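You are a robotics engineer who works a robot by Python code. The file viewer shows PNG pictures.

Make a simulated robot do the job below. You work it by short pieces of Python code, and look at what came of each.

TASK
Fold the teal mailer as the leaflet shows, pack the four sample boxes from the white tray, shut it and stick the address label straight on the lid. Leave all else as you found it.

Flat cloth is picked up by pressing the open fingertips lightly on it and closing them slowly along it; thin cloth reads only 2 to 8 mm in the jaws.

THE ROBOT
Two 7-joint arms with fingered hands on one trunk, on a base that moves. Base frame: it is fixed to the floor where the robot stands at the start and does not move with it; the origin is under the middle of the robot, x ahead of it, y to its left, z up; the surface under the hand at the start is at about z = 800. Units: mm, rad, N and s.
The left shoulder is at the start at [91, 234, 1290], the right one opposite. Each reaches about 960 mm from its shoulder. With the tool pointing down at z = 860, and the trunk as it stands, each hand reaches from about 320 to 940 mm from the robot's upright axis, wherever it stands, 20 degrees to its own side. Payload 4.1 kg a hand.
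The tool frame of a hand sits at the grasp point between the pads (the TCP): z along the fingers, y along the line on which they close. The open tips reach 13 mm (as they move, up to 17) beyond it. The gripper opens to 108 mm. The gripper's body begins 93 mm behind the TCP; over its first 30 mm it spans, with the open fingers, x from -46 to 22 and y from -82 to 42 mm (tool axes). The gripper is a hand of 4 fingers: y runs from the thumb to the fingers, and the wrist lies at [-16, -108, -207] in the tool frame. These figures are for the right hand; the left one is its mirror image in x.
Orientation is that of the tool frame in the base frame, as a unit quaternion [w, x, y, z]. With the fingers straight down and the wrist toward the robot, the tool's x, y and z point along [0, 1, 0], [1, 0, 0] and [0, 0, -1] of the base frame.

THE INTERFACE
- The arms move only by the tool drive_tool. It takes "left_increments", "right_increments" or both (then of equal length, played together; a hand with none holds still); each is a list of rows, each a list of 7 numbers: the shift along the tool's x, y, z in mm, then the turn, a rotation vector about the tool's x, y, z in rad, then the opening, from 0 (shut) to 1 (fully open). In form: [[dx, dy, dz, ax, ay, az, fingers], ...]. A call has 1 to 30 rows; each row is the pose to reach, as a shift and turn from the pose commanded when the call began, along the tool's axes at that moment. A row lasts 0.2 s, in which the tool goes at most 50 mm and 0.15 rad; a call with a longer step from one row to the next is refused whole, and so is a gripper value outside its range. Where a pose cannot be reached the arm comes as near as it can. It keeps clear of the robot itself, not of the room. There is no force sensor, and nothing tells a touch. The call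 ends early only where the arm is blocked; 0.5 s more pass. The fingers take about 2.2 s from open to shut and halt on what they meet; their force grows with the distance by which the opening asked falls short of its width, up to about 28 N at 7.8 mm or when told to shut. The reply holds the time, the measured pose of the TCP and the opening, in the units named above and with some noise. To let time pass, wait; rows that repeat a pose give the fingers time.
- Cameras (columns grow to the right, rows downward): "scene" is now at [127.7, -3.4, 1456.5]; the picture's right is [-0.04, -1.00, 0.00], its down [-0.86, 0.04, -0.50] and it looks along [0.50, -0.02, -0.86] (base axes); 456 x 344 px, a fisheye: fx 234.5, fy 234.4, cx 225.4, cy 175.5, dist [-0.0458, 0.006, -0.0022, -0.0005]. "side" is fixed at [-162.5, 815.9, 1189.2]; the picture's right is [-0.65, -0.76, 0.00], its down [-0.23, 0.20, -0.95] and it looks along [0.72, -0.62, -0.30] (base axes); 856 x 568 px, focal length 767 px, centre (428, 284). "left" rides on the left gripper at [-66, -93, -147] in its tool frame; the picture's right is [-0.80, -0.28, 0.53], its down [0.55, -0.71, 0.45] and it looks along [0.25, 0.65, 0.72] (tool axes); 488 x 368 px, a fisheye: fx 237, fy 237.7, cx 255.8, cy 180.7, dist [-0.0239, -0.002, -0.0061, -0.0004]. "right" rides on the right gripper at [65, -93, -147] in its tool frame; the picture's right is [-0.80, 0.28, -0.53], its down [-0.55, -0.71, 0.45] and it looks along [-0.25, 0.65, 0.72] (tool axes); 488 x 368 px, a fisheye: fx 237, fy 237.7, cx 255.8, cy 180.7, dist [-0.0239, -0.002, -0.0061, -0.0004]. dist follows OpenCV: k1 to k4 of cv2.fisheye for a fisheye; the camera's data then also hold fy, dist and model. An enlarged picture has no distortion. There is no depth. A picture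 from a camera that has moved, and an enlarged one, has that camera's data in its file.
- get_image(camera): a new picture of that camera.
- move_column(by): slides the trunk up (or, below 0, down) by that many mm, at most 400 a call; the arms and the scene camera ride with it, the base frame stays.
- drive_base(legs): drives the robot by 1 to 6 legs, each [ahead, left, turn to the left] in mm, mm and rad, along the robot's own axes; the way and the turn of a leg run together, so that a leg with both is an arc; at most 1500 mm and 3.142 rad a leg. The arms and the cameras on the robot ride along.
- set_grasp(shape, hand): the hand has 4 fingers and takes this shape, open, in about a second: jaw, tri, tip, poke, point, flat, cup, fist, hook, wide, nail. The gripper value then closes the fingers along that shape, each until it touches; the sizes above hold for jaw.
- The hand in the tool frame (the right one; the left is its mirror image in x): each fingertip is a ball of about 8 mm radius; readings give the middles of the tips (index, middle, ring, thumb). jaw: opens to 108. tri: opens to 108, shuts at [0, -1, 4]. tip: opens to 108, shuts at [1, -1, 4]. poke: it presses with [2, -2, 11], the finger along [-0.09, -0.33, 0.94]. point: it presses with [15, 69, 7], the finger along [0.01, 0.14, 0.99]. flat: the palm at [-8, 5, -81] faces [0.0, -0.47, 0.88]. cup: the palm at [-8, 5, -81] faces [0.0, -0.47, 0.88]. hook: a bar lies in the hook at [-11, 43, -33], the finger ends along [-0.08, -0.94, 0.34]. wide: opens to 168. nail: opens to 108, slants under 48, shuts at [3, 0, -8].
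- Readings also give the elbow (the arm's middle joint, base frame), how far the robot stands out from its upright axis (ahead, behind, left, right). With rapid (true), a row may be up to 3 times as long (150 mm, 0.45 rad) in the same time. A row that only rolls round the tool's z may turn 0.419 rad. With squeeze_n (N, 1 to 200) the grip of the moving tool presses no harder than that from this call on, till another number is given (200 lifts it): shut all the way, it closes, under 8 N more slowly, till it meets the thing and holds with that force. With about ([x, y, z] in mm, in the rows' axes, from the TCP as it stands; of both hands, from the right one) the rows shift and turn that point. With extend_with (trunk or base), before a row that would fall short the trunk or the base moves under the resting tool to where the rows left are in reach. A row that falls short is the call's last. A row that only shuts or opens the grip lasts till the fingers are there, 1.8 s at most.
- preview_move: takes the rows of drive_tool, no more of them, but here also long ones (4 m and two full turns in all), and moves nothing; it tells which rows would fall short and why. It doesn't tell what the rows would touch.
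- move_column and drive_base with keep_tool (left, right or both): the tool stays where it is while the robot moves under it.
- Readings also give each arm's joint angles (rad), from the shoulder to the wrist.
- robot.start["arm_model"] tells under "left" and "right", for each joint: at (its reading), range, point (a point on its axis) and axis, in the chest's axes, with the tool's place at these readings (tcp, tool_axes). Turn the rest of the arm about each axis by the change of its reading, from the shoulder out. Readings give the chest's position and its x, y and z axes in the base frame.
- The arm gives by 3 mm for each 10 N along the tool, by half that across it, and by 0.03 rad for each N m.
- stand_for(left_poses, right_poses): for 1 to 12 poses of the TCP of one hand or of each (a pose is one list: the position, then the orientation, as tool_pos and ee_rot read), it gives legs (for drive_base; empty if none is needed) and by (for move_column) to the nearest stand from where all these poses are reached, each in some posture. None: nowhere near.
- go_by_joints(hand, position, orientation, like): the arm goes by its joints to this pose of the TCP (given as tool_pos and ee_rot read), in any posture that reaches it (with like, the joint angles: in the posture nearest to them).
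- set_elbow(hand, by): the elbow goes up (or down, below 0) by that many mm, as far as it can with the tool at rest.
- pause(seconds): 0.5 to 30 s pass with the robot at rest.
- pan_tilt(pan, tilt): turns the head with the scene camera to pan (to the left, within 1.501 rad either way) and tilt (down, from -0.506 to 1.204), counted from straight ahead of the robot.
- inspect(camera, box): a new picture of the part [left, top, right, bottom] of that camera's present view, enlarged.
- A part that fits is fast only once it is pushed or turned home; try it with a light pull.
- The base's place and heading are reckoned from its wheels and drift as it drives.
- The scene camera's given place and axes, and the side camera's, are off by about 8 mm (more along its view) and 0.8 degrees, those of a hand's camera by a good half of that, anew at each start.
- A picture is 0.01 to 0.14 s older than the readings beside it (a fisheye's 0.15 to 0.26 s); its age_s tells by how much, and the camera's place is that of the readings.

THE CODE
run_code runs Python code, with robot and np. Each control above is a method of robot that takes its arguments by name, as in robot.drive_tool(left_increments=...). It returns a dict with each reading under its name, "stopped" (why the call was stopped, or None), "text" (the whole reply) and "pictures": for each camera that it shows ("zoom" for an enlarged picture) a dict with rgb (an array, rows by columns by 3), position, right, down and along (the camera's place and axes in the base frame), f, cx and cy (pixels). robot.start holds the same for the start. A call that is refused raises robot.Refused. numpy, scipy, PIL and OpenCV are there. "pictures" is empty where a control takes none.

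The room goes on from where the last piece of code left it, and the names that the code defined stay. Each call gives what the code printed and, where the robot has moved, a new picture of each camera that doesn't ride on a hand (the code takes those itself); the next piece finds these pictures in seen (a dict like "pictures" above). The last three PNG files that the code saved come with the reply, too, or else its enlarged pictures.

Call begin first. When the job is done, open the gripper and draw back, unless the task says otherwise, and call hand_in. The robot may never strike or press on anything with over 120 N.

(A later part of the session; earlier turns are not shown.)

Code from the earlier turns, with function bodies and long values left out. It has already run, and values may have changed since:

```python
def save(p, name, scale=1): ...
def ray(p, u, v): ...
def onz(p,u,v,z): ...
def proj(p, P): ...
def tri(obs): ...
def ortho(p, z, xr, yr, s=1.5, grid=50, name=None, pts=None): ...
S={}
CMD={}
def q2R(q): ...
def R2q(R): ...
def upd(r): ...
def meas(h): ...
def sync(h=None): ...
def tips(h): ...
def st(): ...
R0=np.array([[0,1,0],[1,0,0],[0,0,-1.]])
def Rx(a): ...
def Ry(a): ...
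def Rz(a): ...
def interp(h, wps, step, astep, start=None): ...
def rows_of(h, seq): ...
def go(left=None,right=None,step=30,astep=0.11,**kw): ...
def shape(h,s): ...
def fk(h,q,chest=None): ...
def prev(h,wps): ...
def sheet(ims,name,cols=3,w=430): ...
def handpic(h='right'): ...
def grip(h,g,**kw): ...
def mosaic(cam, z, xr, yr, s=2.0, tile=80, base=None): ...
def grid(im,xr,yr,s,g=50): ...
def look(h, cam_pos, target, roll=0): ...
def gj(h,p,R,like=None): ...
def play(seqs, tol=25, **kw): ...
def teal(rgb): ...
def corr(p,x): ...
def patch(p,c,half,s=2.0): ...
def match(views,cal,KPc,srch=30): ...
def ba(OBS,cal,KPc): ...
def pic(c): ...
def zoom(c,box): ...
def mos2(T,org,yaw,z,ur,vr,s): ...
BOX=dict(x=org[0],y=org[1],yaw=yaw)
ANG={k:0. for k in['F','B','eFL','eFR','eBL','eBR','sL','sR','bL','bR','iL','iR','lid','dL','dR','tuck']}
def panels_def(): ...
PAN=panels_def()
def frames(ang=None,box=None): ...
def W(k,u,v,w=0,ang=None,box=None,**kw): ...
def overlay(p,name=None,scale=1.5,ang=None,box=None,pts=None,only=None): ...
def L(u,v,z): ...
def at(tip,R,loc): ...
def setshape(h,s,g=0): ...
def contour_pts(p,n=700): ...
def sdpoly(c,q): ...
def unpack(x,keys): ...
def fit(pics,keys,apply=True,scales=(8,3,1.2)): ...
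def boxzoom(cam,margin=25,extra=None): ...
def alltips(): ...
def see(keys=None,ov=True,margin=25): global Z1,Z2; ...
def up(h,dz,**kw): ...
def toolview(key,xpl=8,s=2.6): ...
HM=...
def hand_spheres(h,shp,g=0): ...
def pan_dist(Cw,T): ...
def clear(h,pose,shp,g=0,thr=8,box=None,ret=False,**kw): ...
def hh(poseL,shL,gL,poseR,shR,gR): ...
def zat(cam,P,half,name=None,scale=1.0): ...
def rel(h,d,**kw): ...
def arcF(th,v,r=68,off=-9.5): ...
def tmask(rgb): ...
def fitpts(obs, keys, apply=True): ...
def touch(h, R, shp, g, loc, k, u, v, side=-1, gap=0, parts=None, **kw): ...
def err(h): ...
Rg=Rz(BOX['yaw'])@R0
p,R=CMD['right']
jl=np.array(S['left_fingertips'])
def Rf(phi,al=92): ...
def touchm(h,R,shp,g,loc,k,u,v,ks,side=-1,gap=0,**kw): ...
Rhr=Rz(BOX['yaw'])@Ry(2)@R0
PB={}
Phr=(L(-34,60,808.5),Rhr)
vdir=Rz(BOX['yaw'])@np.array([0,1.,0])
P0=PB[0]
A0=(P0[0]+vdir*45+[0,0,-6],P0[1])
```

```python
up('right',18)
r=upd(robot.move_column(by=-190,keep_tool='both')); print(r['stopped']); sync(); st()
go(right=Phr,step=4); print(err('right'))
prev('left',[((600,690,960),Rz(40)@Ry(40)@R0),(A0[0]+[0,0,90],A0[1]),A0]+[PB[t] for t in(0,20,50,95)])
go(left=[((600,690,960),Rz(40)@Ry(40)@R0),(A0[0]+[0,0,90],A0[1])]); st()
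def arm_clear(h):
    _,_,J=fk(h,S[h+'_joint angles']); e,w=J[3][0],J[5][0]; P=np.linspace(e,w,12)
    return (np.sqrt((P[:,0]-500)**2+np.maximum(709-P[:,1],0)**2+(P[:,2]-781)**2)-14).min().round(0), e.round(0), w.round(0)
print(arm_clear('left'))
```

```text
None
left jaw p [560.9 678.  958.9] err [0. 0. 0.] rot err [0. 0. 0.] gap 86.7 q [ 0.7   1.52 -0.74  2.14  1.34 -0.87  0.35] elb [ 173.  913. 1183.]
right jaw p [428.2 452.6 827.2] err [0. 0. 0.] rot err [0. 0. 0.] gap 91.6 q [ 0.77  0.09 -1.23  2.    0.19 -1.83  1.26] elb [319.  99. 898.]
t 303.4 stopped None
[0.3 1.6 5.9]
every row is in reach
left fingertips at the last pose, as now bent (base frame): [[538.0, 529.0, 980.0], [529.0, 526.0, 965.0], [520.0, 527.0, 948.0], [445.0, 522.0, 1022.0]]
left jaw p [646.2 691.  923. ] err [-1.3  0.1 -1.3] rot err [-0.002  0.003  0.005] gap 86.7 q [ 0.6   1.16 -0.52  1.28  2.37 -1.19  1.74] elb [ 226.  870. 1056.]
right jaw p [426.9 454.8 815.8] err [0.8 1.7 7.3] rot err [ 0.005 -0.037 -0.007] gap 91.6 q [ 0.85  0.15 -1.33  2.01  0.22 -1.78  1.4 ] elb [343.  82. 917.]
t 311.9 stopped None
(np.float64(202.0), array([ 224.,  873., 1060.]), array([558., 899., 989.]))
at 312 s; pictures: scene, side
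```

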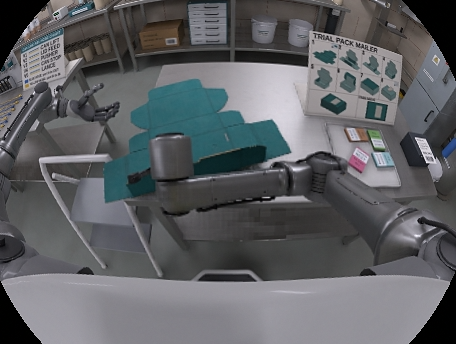

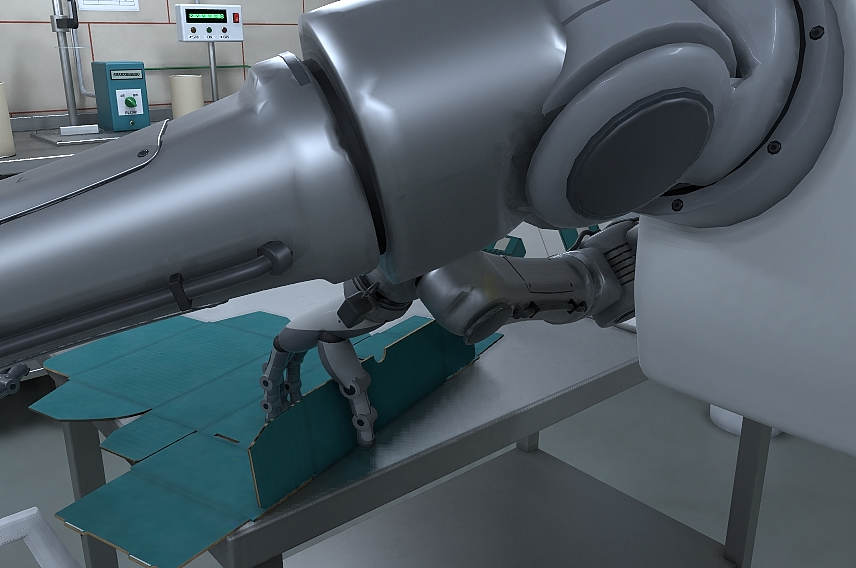

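```python
r=upd(robot.set_elbow(hand='right',by=120)); st()
for h in('right','left'):
    _,_,J=fk(h,S[h+'_joint angles']); print(h,[(a.round(0),b.round(2)) for a,b in J[3:]])
_,_,J=fk('right',S['right_joint angles']); w,a=J[5]
p=pic('side'); overlay(p,'a.png',1.5,pts=[w+a*t for t in(-120,-80,-40,0,40)]+[J[3][0],J[4][0]],only=['base'])
p=zoom('scene',[0,40,260,270]); _,_,J2=fk('left',S['left_joint angles']); w2,a2=J2[5]
overlay(p,'b.png',2,pts=[w+a*t for t in(-120,-80,-40,0,40)]+[w2+a2*t for t in(-120,-80,-40,0,40)],only=['base']);
```

```text
left jaw p [646.  690.9 923.1] err [-1.5  0.  -1.2] rot err [-0.002  0.003  0.005] gap 86.7 q [ 0.6   1.15 -0.52  1.27  2.37 -1.19  1.74] elb [ 228.  871. 1061.]
right jaw p [427.1 454.8 815.4] err [1.  1.7 6.9] rot err [ 0.007 -0.041 -0.007] gap 91.5 q [ 1.23  0.26 -1.62  2.06  0.47 -1.6   1.82] elb [ 420.   80. 1044.]
t 313.0 stopped None
right [(array([ 416.,   82., 1044.]), array([0.33, 0.33, 0.88])), (array([ 390.,  185., 1016.]), array([-0.49,  0.86, -0.14])), (array([ 323.,  409., 1023.]), array([0.66, 0.47, 0.59])), (array([355., 419., 980.]), array([ 0.58,  0.17, -0.79]))]
left [(array([ 224.,  874., 1060.]), array([-0.04, -0.3 , -0.95])), (array([ 332.,  894., 1049.]), array([-1.  ,  0.09,  0.01])), (array([558., 902., 988.]), array([-0.03, -0.45,  0.89])), (array([573., 854., 965.]), array([-0.28,  0.86,  0.42]))]
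at 313 s; pictures: scene, side, a.png, b.png
```

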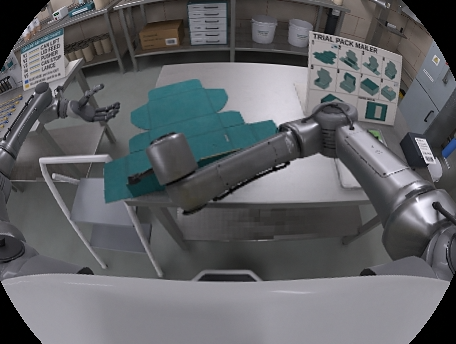

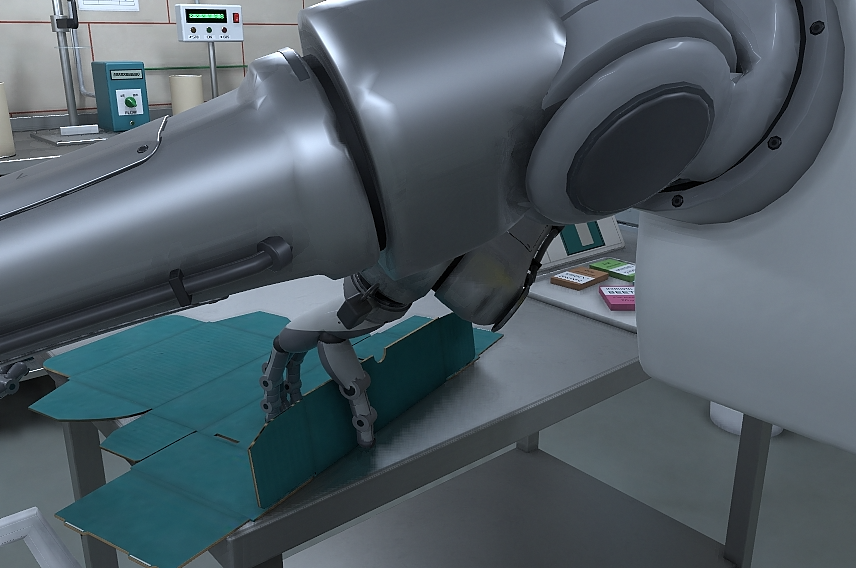

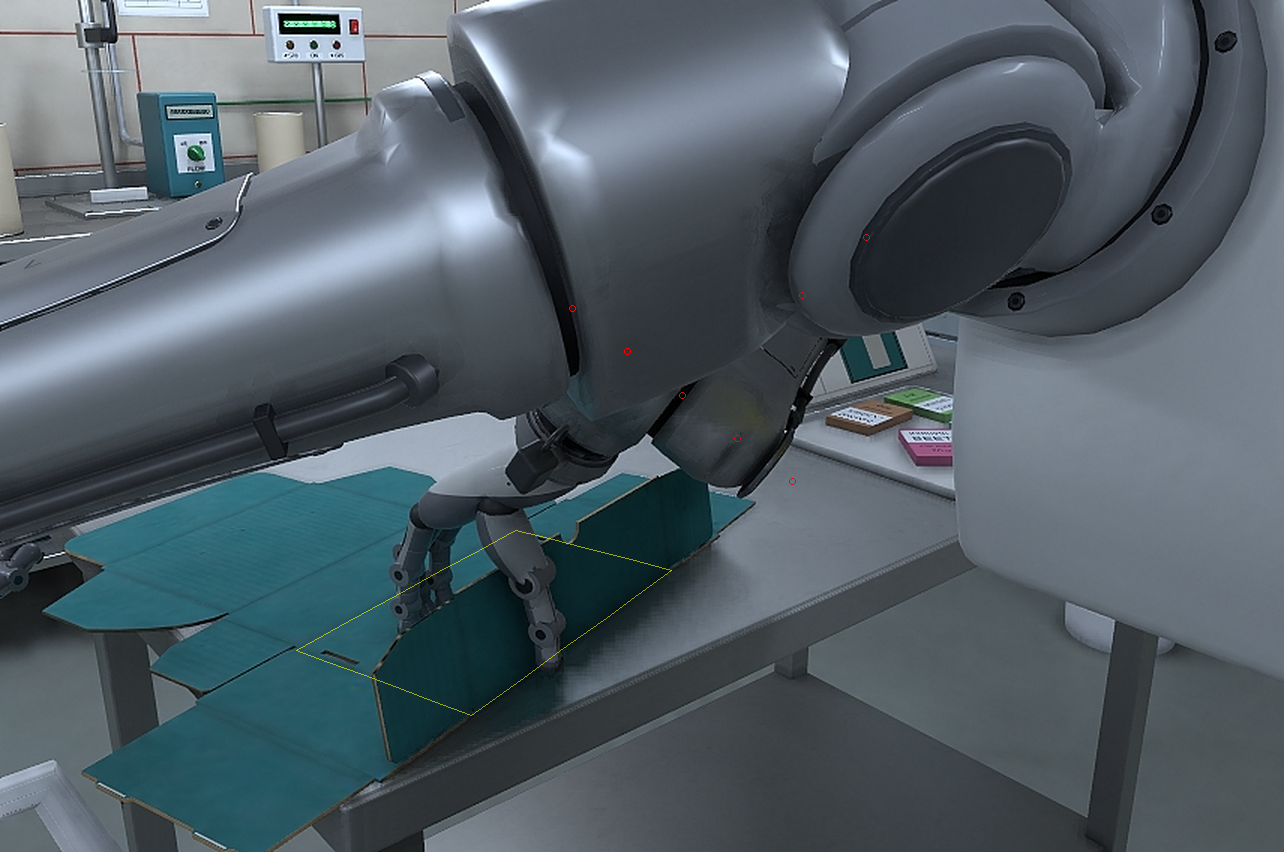

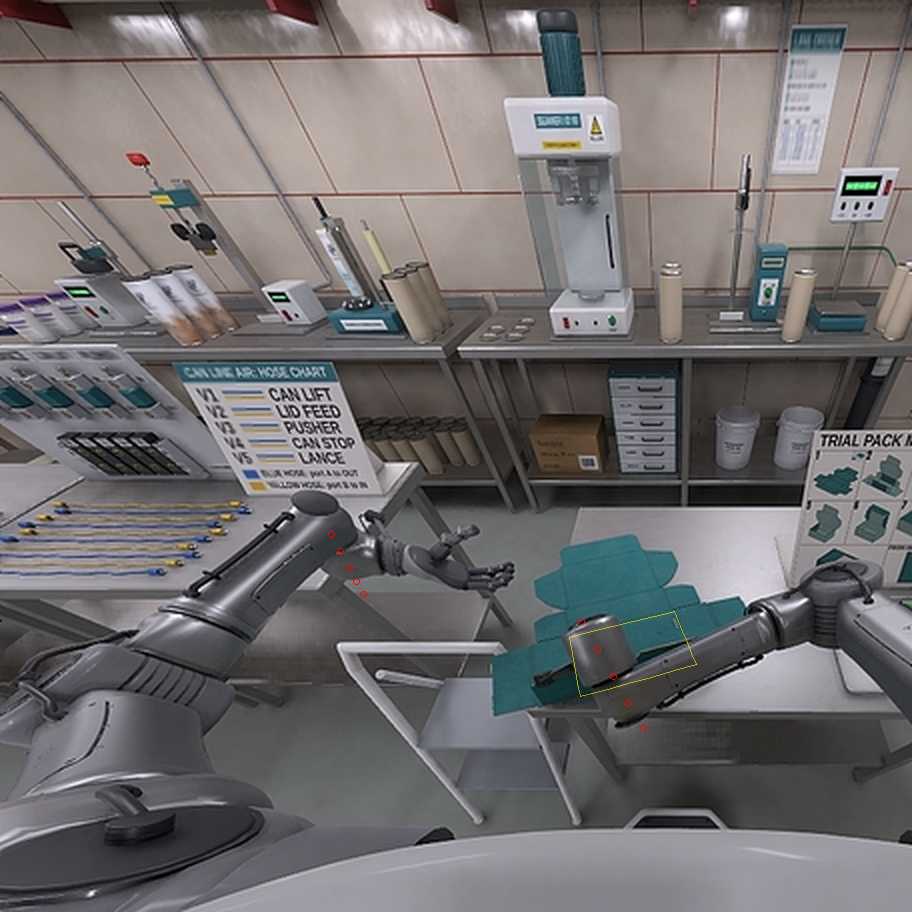

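```python
go(left=A0,step=15); print(arm_clear('left'))
go(left=(P0[0]+[0,0,-6],P0[1]),step=10)
go(left=[PB[t] for t in range(0,41,5)],step=10); st(); print(S['left_fingertips'])
ANG['B']=38; see()
```

```text
(np.float64(117.0), array([ 243.,  844., 1016.]), array([559., 902., 898.]))
left jaw p [634.6 575.4 939.3] err [-0.3  1.  -1.4] rot err [-0.001 -0.001  0.002] gap 86.6 q [ 0.51  1.17 -0.56  1.74  2.14 -0.68  1.68] elb [ 203.  879. 1050.]
right jaw p [427.3 454.9 814.7] err [1.2 1.8 6.2] rot err [ 0.005 -0.037 -0.007] gap 91.8 q [ 1.23  0.26 -1.62  2.06  0.47 -1.59  1.82] elb [ 420.   76. 1047.]
t 320.4 stopped None
[[-8.2, 50.7, 4.2], [10.3, 49.8, 4.3], [27.3, 52.7, 0.1], [6.2, -50.8, 4.0]]
at 320 s; pictures: scene, side, a.png, b.png
```

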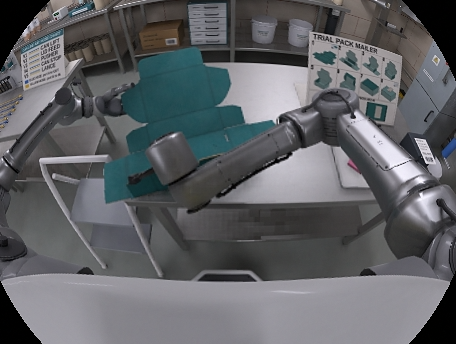

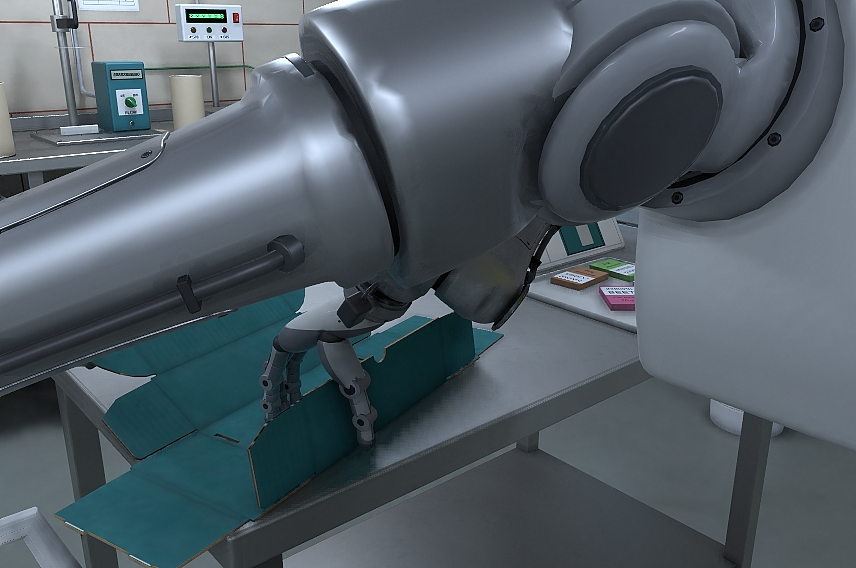

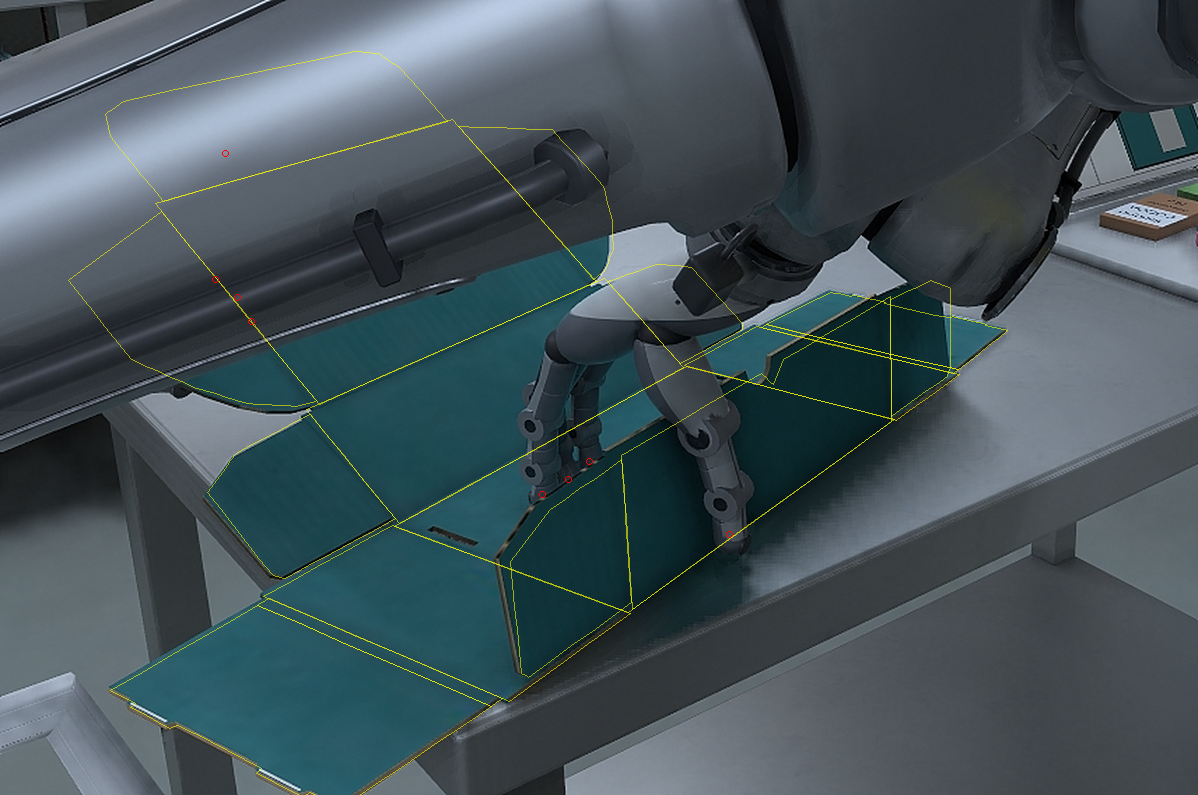

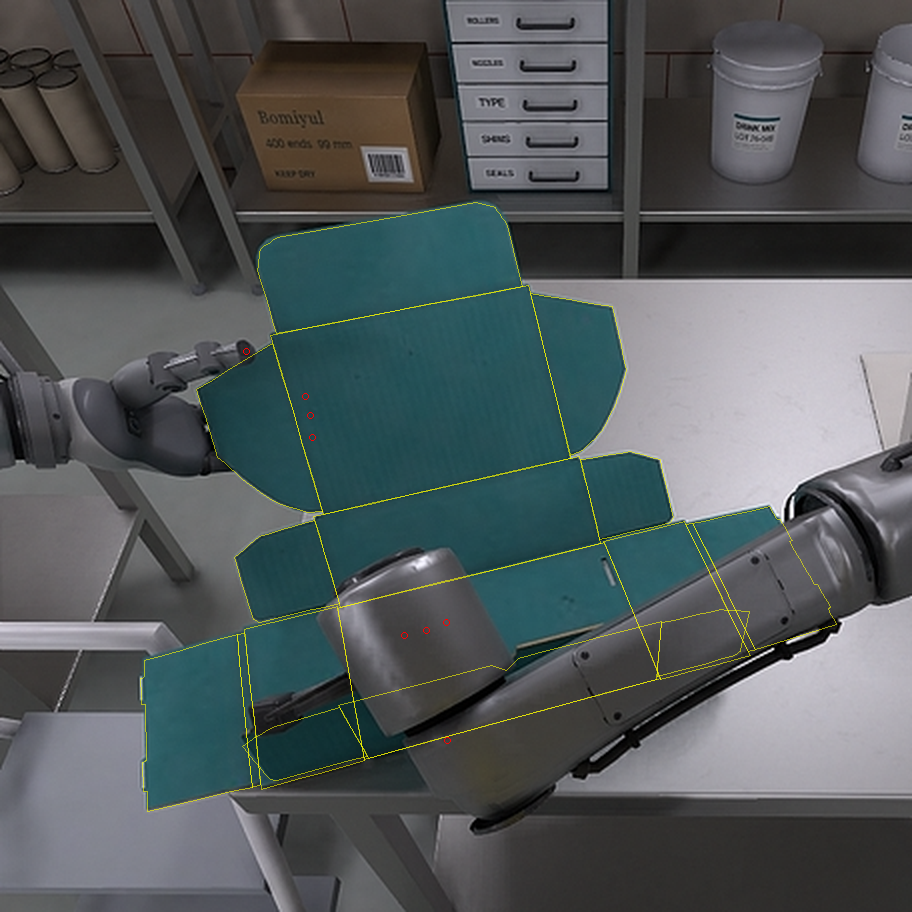

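```python
go(left=[PB[t] for t in range(45,101,5)],step=10); st(); print(S['left_fingertips'])
ANG['B']=98; ANG['F']=99; see(['x','y','yaw','B','lid'])
```

```text
left jaw p [476.4 524.6 997.1] err [ 0.4  1.2 -1.4] rot err [-0.004 -0.001  0.007] gap 86.6 q [ 0.56  1.62 -1.03  2.43  2.01  0.23  1.34] elb [ 132.  921. 1192.]
right jaw p [427.4 455.7 814.7] err [1.3 2.6 6.2] rot err [ 0.009 -0.032 -0.002] gap 86.3 q [ 1.22  0.26 -1.62  2.06  0.47 -1.58  1.81] elb [ 417.   79. 1044.]
t 325.6 stopped None
[[-8.2, 50.7, 4.2], [10.3, 49.8, 4.3], [27.7, 51.2, -0.3], [6.2, -50.8, 4.0]]
{'x': 478.6, 'y': 406.0, 'yaw': 17.9, 'B': 95.0, 'lid': 7.6} inl 0.45 out 0.04
at 326 s; pictures: scene, side, a.png, b.png
```

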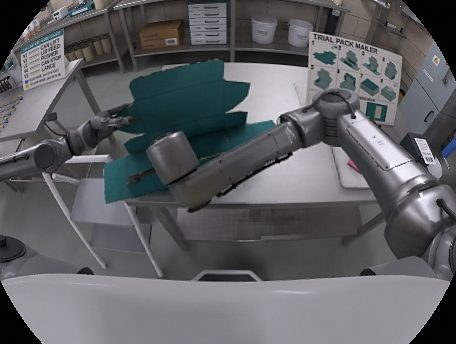

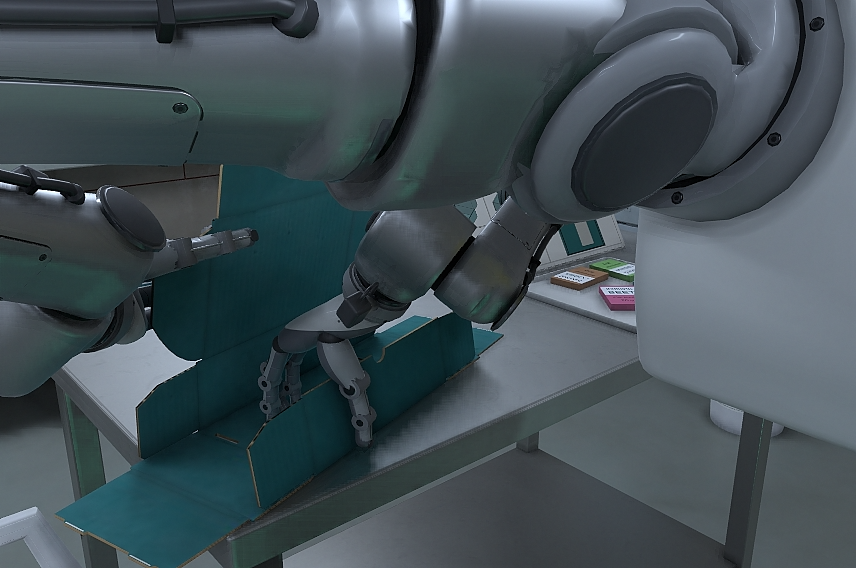

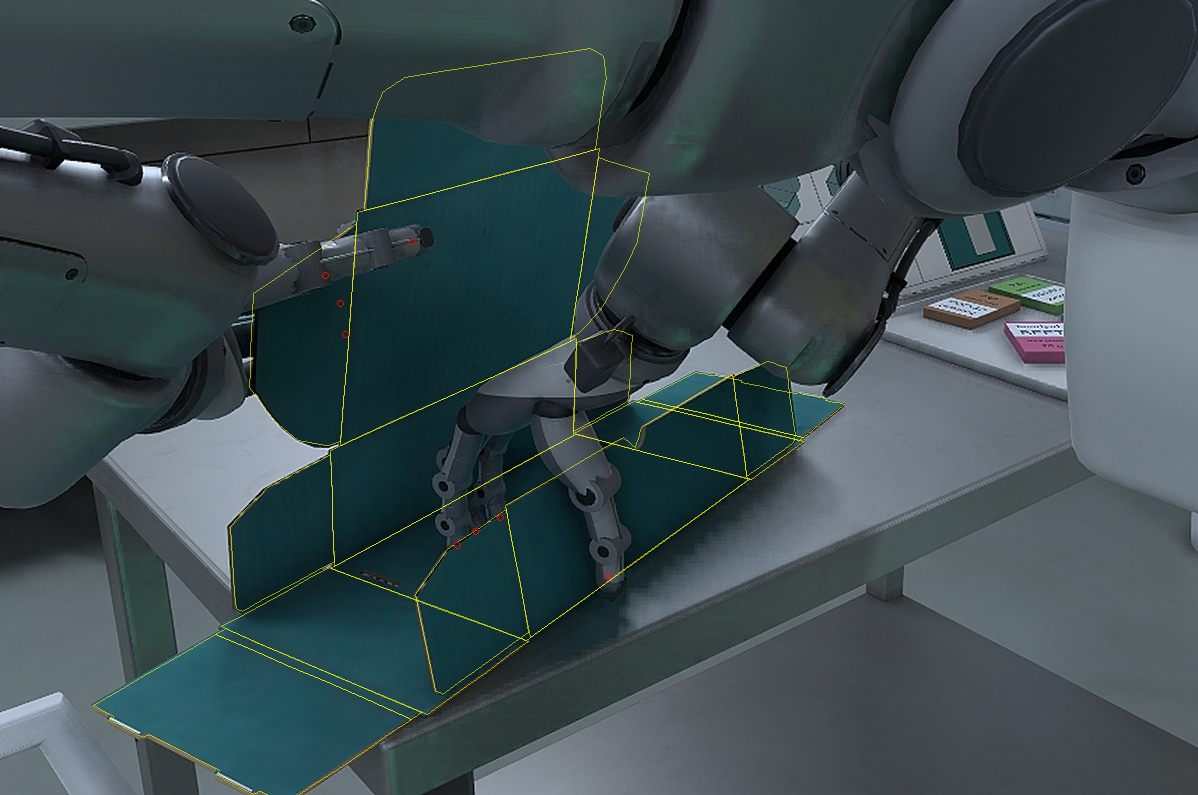

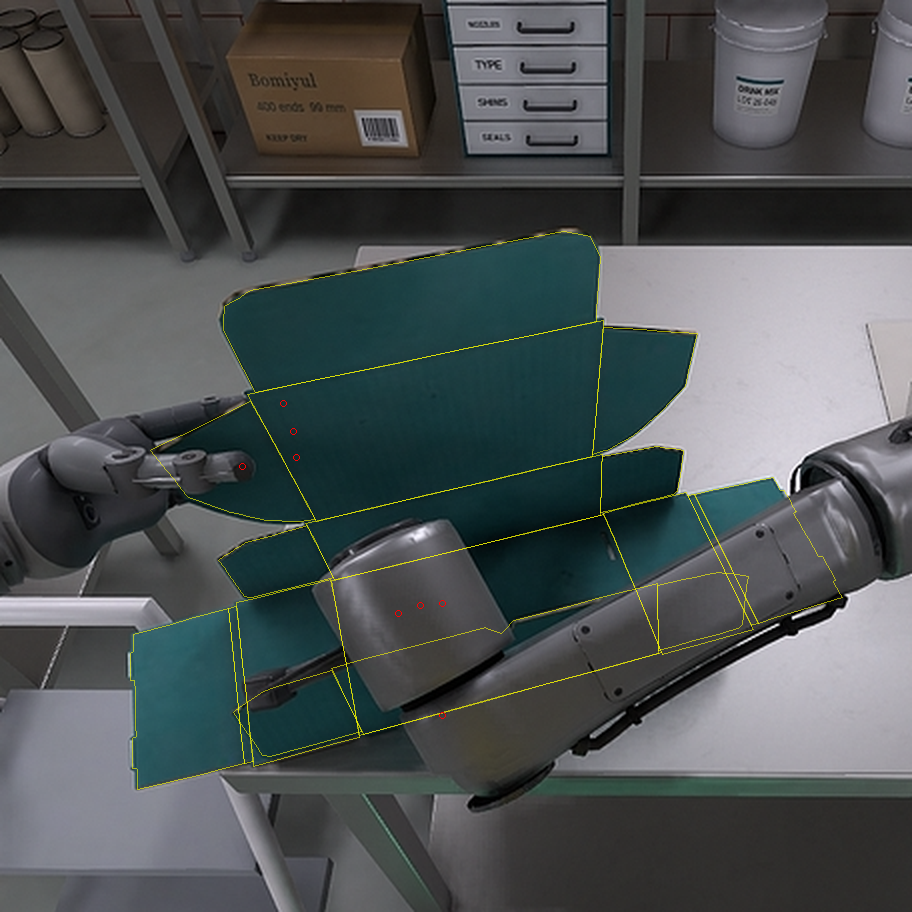

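```python
def hand_spheres(h,shp,g=0):
    ks=sorted(k[1] for k in HM if k[0]==shp); lo=max([k for k in ks if k<=g] or [ks[0]]); hi=min([k for k in ks if k>=g] or [ks[-1]])
    t=0 if hi==lo else (g-lo)/(hi-lo); out=[]
    roots=dict(i=(10,30,-87),m=(-10,33,-87),r=(-29,26,-87),t=(5,-30,-100))
    for f in 'imrt':
        J=np.r_[[roots[f]],(1-t)*np.array(HM[(shp,lo)][f],float)+t*np.array(HM[(shp,hi)][f],float)]
        rad=[13,12,9.5,8] if f=='t' else [10,9,8,8]
        for s in range(3):
            for a in np.linspace(0,1,4,endpoint=False): out.append((J[s]*(1-a)+J[s+1]*a,rad[s]*(1-a)+rad[s+1]*a,f+str(s)))
        out.append((J[3],8,f+'tip'))
    for x in(3,-12,-27):
        for a in np.linspace(0,1,6): out.append((np.array([x,18-63*a,-95-33*a]),17,'palm'))
    out+=[(np.array([-16,-62,-144.]),34,'flange'),(np.array([-16,-88,-180.]),48,'wrist'),(np.array([-16,-108,-207.]),58,'wrist'),(np.array([65,-98,-153.]),22,'cam'),(np.array([35,-80,-150.]),12,'cam')]
    C=np.array([o[0] for o in out],float)
    if h=='left': C[:,0]*=-1
    return C,np.array([o[1] for o in out],float),[o[2] for o in out]
Rh2=Rz(BOX['yaw'])@Ry(-3)@R0
ANG['F']=91
for vh in(30,):
    Ph2=(L(-63,vh,814),Rh2)
    for B,l in((125,4),(130,4),(134,4)): print(B,{k:v for k,v in clear('right',Ph2,'jaw',0.3,B=B,lid=l).items() if k not in('base','table')})
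    for g in(0.4,0.55):
        loc=hand_spheres('left','jaw',g)[0][25]
        for al in(102,115,128):
            for phi in(80,100,115):
                P=touchm('left',Rf(phi,al),'jaw',g,loc,'lid',76.5+112,92,['lid','dL','B','eBL'],B=130,lid=4)
                print(g,al,phi,hh(P,'jaw',g,Ph2,'jaw',.3),clear('left',P,'jaw',g,B=130,lid=4,thr=4),(P[0]+P[1]@[16,-108,-207]).round(0))
```

```text
125 {'F': {'ttip': 1, 't2': 4}}
130 {'F': {'ttip': 1, 't2': 4}, 'lid': {'m0': 3, 'palm': 2, 'i0': 5}, 'tuck': {'wrist': -6}}
134 {'F': {'ttip': 1, 't2': 4}, 'lid': {'r0': -2, 'm0': -7, 'palm': -9, 'flange': 8, 'i0': -5}, 'tuck': {'flange': -4, 'wrist': -25}}
0.4 102 80 (49, 'ttip', 'i0') {'lid': {'rtip': 0, 'ttip': -4, 't2': -4, 'r2': 1}, 'dL': {'t1': -9, 'ttip': -2, 't2': -4, 't0': -14}} [311. 695. 910.]
0.4 102 100 (48, 'ttip', 'i0') {'lid': {'rtip': 0, 'r2': 2}, 'dL': {'t0': 3}} [310. 695. 875.]
0.4 102 115 (48, 'ttip', 'i0') {'lid': {'rtip': 0, 'mtip': 3, 'r2': 2}} [315. 697. 851.]
0.4 115 80 (56, 'rtip', 'i0') {'lid': {'rtip': 0, 'ttip': -1, 't2': 4, 'r2': 1}, 'dL': {'t1': -11, 'ttip': -6, 't2': -9, 't0': -1}} [358. 725. 900.]
0.4 115 100 (54, 'mtip', 'i0') {'lid': {'rtip': 0, 'r2': 2}, 'dL': {'t1': -1, 't0': -6}} [357. 725. 885.]
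0.4 115 115 (49, 'itip', 'i0') {'lid': {'rtip': 0, 'mtip': 3, 'r2': 2}} [358. 725. 874.]
0.4 128 80 (56, 'rtip', 'i0') {'lid': {'rtip': 0, 'r2': 2}, 'dL': {'t1': -3, 'ttip': -9, 't2': -8}} [411. 744. 890.]
0.4 128 100 (54, 'mtip', 'i0') {'lid': {'rtip': 0, 'r2': 2}, 'dL': {'t1': -12, 't2': 0}} [409. 743. 894.]
0.4 128 115 (49, 'itip', 'i0') {'lid': {'rtip': 0, 'mtip': 2, 'r2': 3}, 'dL': {'t1': -3}} [406. 742. 897.]
0.55 102 80 (51, 'ttip', 'palm') {'lid': {'rtip': 0, 'r2': 1}, 'dL': {'t1': -4, 't2': 3, 't0': -9}} [303. 695. 911.]
0.55 102 100 (53, 'ttip', 'palm') {'lid': {'rtip': 0, 'r2': 1}} [302. 694. 874.]
0.55 102 115 (50, 'itip', 'i0') {'lid': {'rtip': 0, 'mtip': 4, 'r2': 2}} [308. 696. 848.]
0.55 115 80 (56, 'rtip', 'i0') {'lid': {'rtip': 0, 'r2': 1}, 'dL': {'t1': -12, 'ttip': 3, 't2': -3, 't0': -2}} [350. 726. 901.]
0.55 115 100 (55, 'mtip', 'i0') {'lid': {'rtip': 0, 'r2': 2}, 'dL': {'t0': 1}} [349. 726. 884.]
0.55 115 115 (49, 'itip', 'i0') {'lid': {'rtip': 0, 'mtip': 3, 'r2': 2}} [351. 727. 871.]
0.55 128 80 (56, 'rtip', 'i0') {'lid': {'rtip': 0, 'r2': 2}, 'dL': {'t1': -8, 'ttip': -2, 't2': -11}} [403. 747. 891.]
0.55 128 100 (54, 'mtip', 'i0') {'lid': {'rtip': 0, 'r2': 2}, 'dL': {'t1': -6}} [402. 746. 893.]
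0.55 128 115 (49, 'itip', 'i0') {'lid': {'rtip': 0, 'mtip': 3, 'r2': 3}} [399. 745. 895.]
at 326 s; pictures: none, as the robot has not moved
```

```python
go(left=[PB[t] for t in range(95,49,-5)],step=12); upd(robot.pause(seconds=0.5))
up('right',14,step=5); grip('right',1.0)
r=upd(robot.move_column(by=150,keep_tool='both')); print(r['stopped']); sync(); st()
ANG.update(B=60,lid=1,F=91); see(['x','y','yaw','B','lid'])
Rh2=Rz(BOX['yaw'])@Ry(1)@R0; Ph2=(L(-100,68,808.5),Rh2)
for B,l in((130,4),(136,6)): print(B,{k:v for k,v in clear('right',Ph2,'jaw',1,B=B,lid=l).items() if k not in('base','table')})
g=0.6; loc=hand_spheres('left','jaw',g)[0][25]
PB2={}
for th in range(55,141,5):
    PB2[th]=touchm('left',Rf(np.interp(th,[55,135],[40,105]),108),'jaw',g,loc,'lid',76.5+np.interp(th,[55,70],[150,118]),92,['lid','dL','B','eBL'],B=th,lid=4)
for th in(55,70,90,110,130,140):
    P=PB2[th]; print(th,hh(P,'jaw',g,(Ph2[0]+[0,0,6],Rh2),'jaw',1),clear('left',P,'jaw',g,B=th,lid=4,thr=4),(P[0]+P[1]@[16,-108,-207]).round(0))
prev('left',[PB2[t] for t in(55,70,90,110,130,140)])
```

```text
None
left jaw p [614.7 568.9 958.8] err [0. 0. 0.] rot err [0. 0. 0.] gap 86.6 q [ 0.34  0.95 -0.5   1.6   2.05 -0.67  1.37] elb [ 178.  842. 1108.]
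right jaw p [425.6 454.3 820.3] err [0. 0. 0.] rot err [0. 0. 0.] gap 107.6 q [ 1.05  0.19 -1.81  1.77  0.29 -1.35  1.84] elb [ 382.   82. 1124.]
t 335.9 stopped None
{'x': 485.2, 'y': 409.6, 'yaw': 16.1, 'B': 51.6, 'lid': 1.5} inl 0.54 out 0.04
130 {'F': {'r0': 0, 'm0': 7, 'palm': 6, 'i0': 0}}
136 {'F': {'r0': 0, 'm0': 7, 'palm': 6, 'i0': 0}, 'lid': {'palm': 6}, 'tuck': {'flange': -2, 'wrist': -19}}
55 (184, 'rtip', 'm1') {'lid': {'rtip': 0, 'mtip': 4, 'r2': 1}} [503. 767. 973.]
70 (139, 'ttip', 'i0') {'lid': {'rtip': 0, 'r2': 2}} [453. 753. 950.]
90 (93, 'ttip', 'i0') {'lid': {'rtip': 0, 'r2': 2}} [407. 739. 942.]
110 (47, 'ttip', 'i0') {'lid': {'rtip': 0, 'r2': 1}} [365. 727. 918.]
130 (22, 'ttip', 'i0') {'lid': {'rtip': 0, 'r2': 1}} [332. 717. 881.]
140 (26, 'ttip', 'i0') {'F': {'ttip': -6, 't2': -3}, 'lid': {'rtip': 0, 'r2': 1}, 'eFL': {'t1': -6, 'ttip': -6, 't2': -7}} [319. 714. 864.]
every row is in reach
left fingertips at the last pose, as now bent (base frame): [[461.0, 495.0, 910.0], [465.0, 496.0, 893.0], [471.0, 500.0, 876.0], [366.0, 501.0, 871.0]]
at 336 s; pictures: scene, side, a.png, b.png
```

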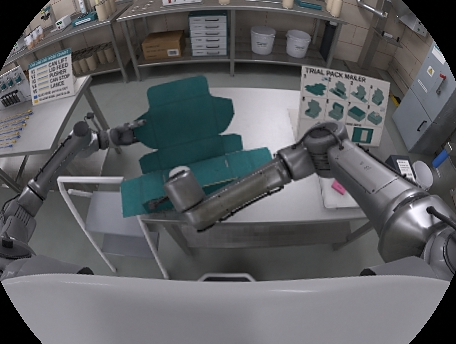

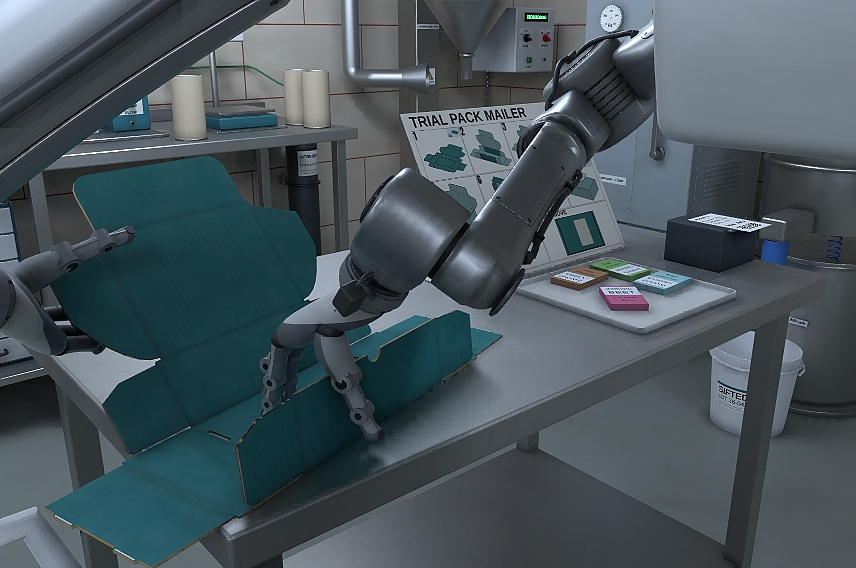

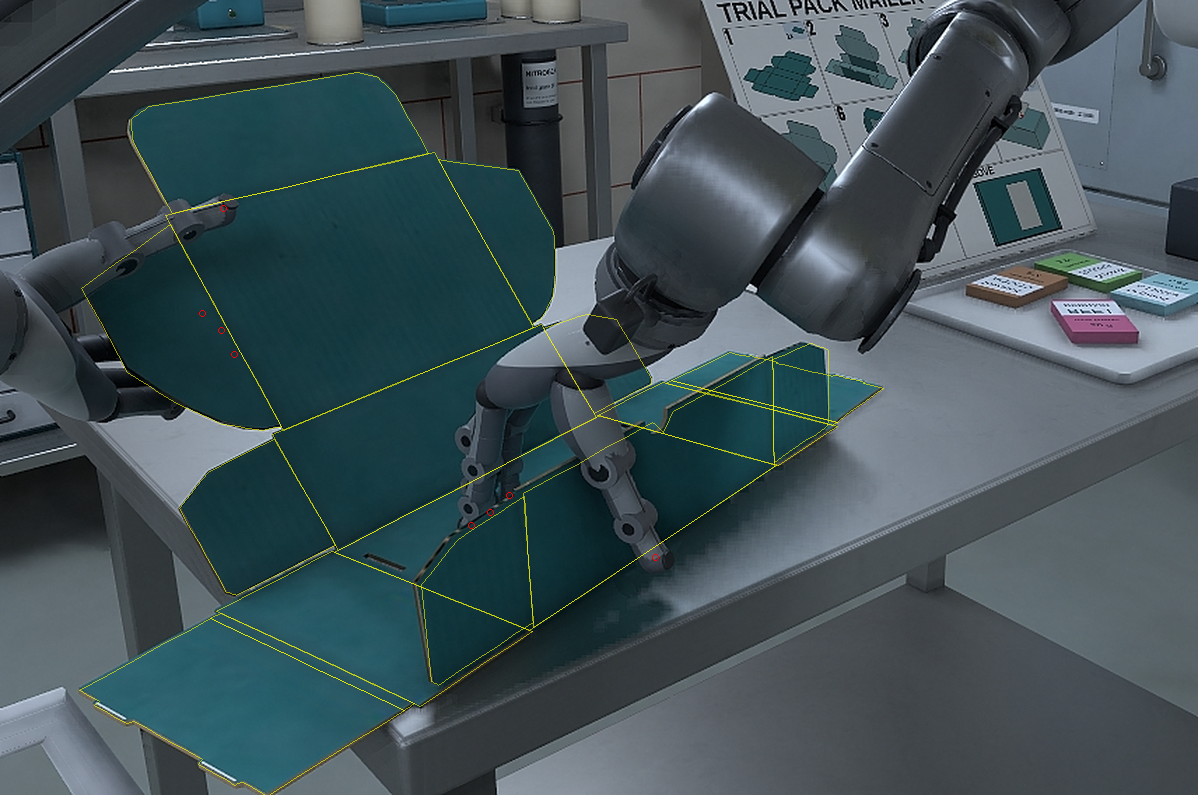

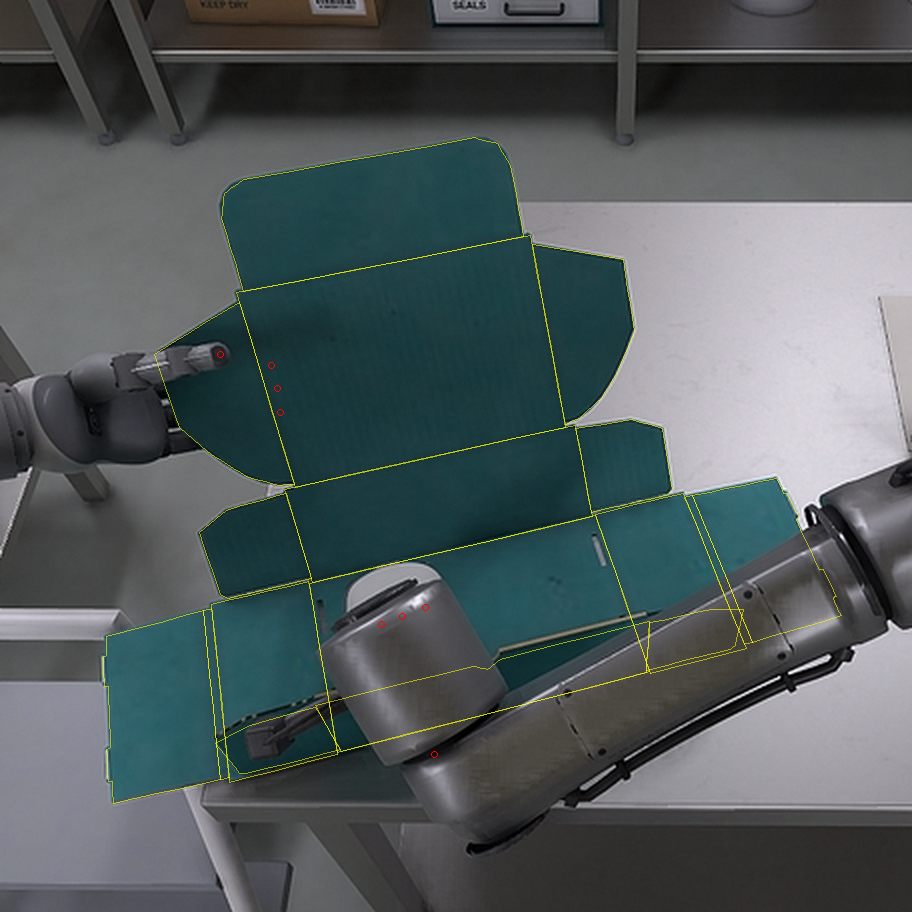

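```python
def arm_spheres(h,q=None):
    _,_,J=fk(h,S[h+'_joint angles'] if q is None else q); w,a=J[5]; a=a*(-1 if h=='right' else 1); e=J[3][0]; f=J[4][0]; hub=w+a*62
    C=[w-a*20,w+a*10,hub,w+a*75]+list(np.linspace(f+a*20,hub,6))+[e,(e+f)/2]+list(np.linspace(J[1][0],e,6))
    r=[52,50,46,44]+[45]*6+[70,55]+[60]*6
    return np.array(C),np.array(r,float)
def armclear(h,thr=25,q=None,**kw):
    C,r=arm_spheres(h,q); a=dict(ANG); a.update(kw); D=pan_dist(C,frames(a))
    D['table']=np.sqrt(np.maximum(337-C[:,0],0)**2+np.maximum(C[:,1]-598,0)**2+np.maximum(C[:,2]-800,0)**2)
    D['stool']=np.sqrt((C[:,0]-500)**2+np.maximum(709-C[:,1],0)**2+(C[:,2]-781)**2)-14
    nl=np.array([-265,0,152.])/np.hypot(265,152); dl=(C-[659,39,800])@nl
    D['leaflet']=np.sqrt(np.maximum(dl,0)**2+np.maximum(C[:,1]-40,0)**2+np.maximum(C[:,2]-1065,0)**2)
    return {k:(round(float((d-r).min())),int((d-r).argmin())) for k,d in D.items() if (d-r).min()<thr}
go(right=(Ph2[0]+[0,0,16],Rh2),step=10); go(right=Ph2,step=4); print(err('right'),tips('right'),armclear('right',B=132,lid=4))
go(left=PB2[55]+(0.6,),step=10)
go(left=[PB2[t] for t in range(60,121,5)],step=8); st(); print(S['left_fingertips'],armclear('left'))
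ANG.update(B=118,lid=4); see(['x','y','yaw','B','lid'])
```

```text
[ 1.8 -0.1  6. ] [[427.414 472.236 809.913]
 [433.595 455.489 811.575]
 [439.599 438.275 813.334]
 [315.11  423.162 812.386]] {'tuck': (10, 0)}
left jaw p [447.5 510.6 918.3] err [ 0.  -0.6 -0.7] rot err [-0.002 -0.006  0.006] gap 65.1 q [-0.15  0.53 -0.04  1.79  2.09 -0.85 -0.04] elb [ 13. 740. 985.]
right jaw p [371.7 447.3 814.9] err [1.4 0.1 6.4] rot err [ 0.006 -0.028 -0.002] gap 108.3 q [ 0.98  0.17 -1.87  1.84  0.17 -1.49  1.94] elb [ 367.   88. 1100.]
t 345.9 stopped None
[[-8.4, 39.9, 3.6], [10.0, 40.7, 3.7], [26.8, 40.8, 0.0], [3.1, -41.6, 2.5]] {}
{'x': 486.4, 'y': 408.3, 'yaw': 16.2, 'B': 119.9, 'lid': 2.7} inl 0.38 out 0.04
at 346 s; pictures: scene, side, a.png, b.png
```

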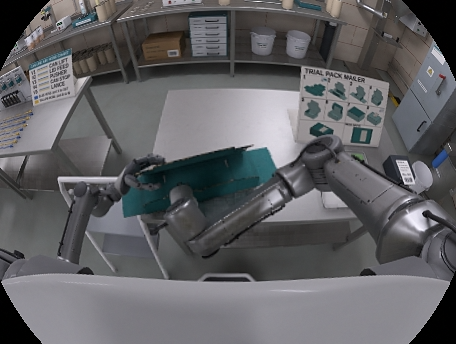

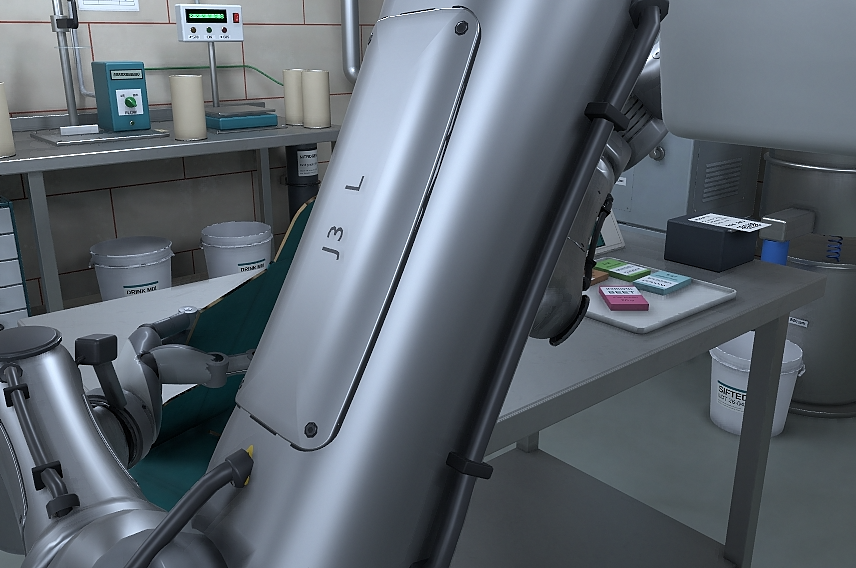

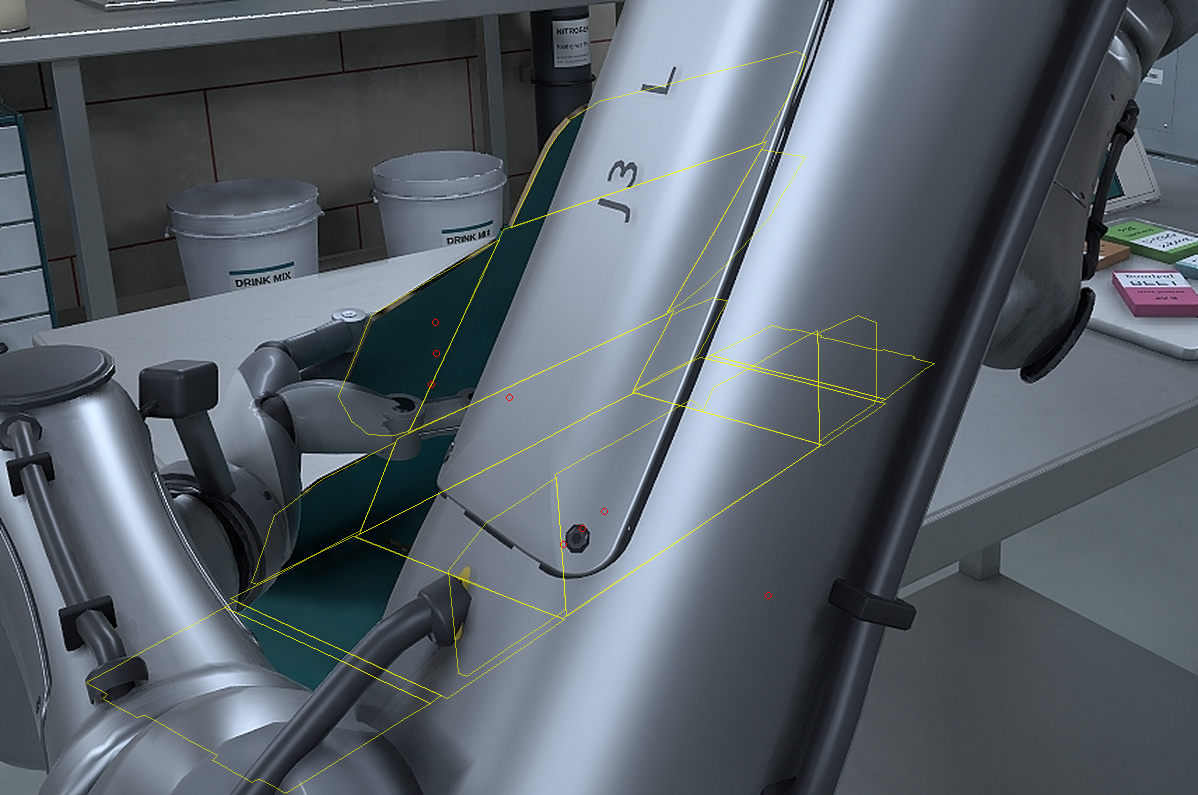

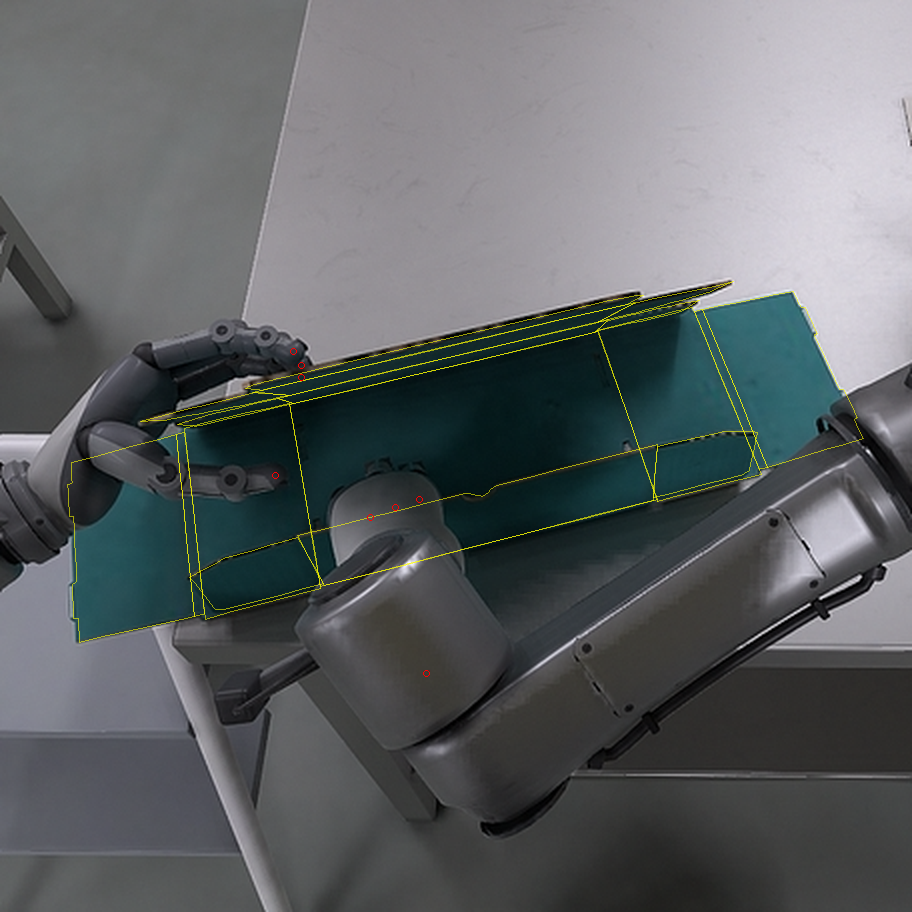

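```python
mid=((PB2[130][0]*0.8+PB2[135][0]*0.2),PB2[130][1])
go(left=[PB2[125],PB2[130],mid],step=6); upd(robot.pause(seconds=1))
ANG.update(B=131,lid=3); z=boxzoom('scene'); fit([z],['B']); overlay(z,'c.png',2)
go(left=[PB2[t] for t in range(125,69,-5)],step=12)
vdir=Rz(BOX['yaw'])@np.array([0,1.,0])
go(left=[(PB2[70][0]+vdir*120,PB2[70][1]),((540,760,1000),Rz(60)@Ry(60)@R0),((560,780,1000),Rz(10)@Ry(10)@R0)]); st()
ANG.update(B=90,lid=1); see(['x','y','yaw','B','lid'])
```

```text
{'B': 259.4} inl 0.35 out 0.04
left jaw p [ 559.4  780.8 1001.8] err [-0.6  0.8  1.8] rot err [ 0.003 -0.005  0.   ] gap 64.9 q [ 0.49  1.38 -0.71  1.96  0.96 -1.1   0.95] elb [ 168.  910. 1262.]
right jaw p [371.8 447.4 814.5] err [1.5 0.2 6. ] rot err [ 0.009 -0.025  0.   ] gap 107.7 q [ 0.98  0.17 -1.87  1.85  0.17 -1.49  1.94] elb [ 368.   85. 1096.]
t 358.1 stopped None
{'x': 485.9, 'y': 409.7, 'yaw': 16.2, 'B': 80.5, 'lid': 1.9} inl 0.59 out 0.09
at 358 s; pictures: scene, side, c.png, a.png, b.png
```

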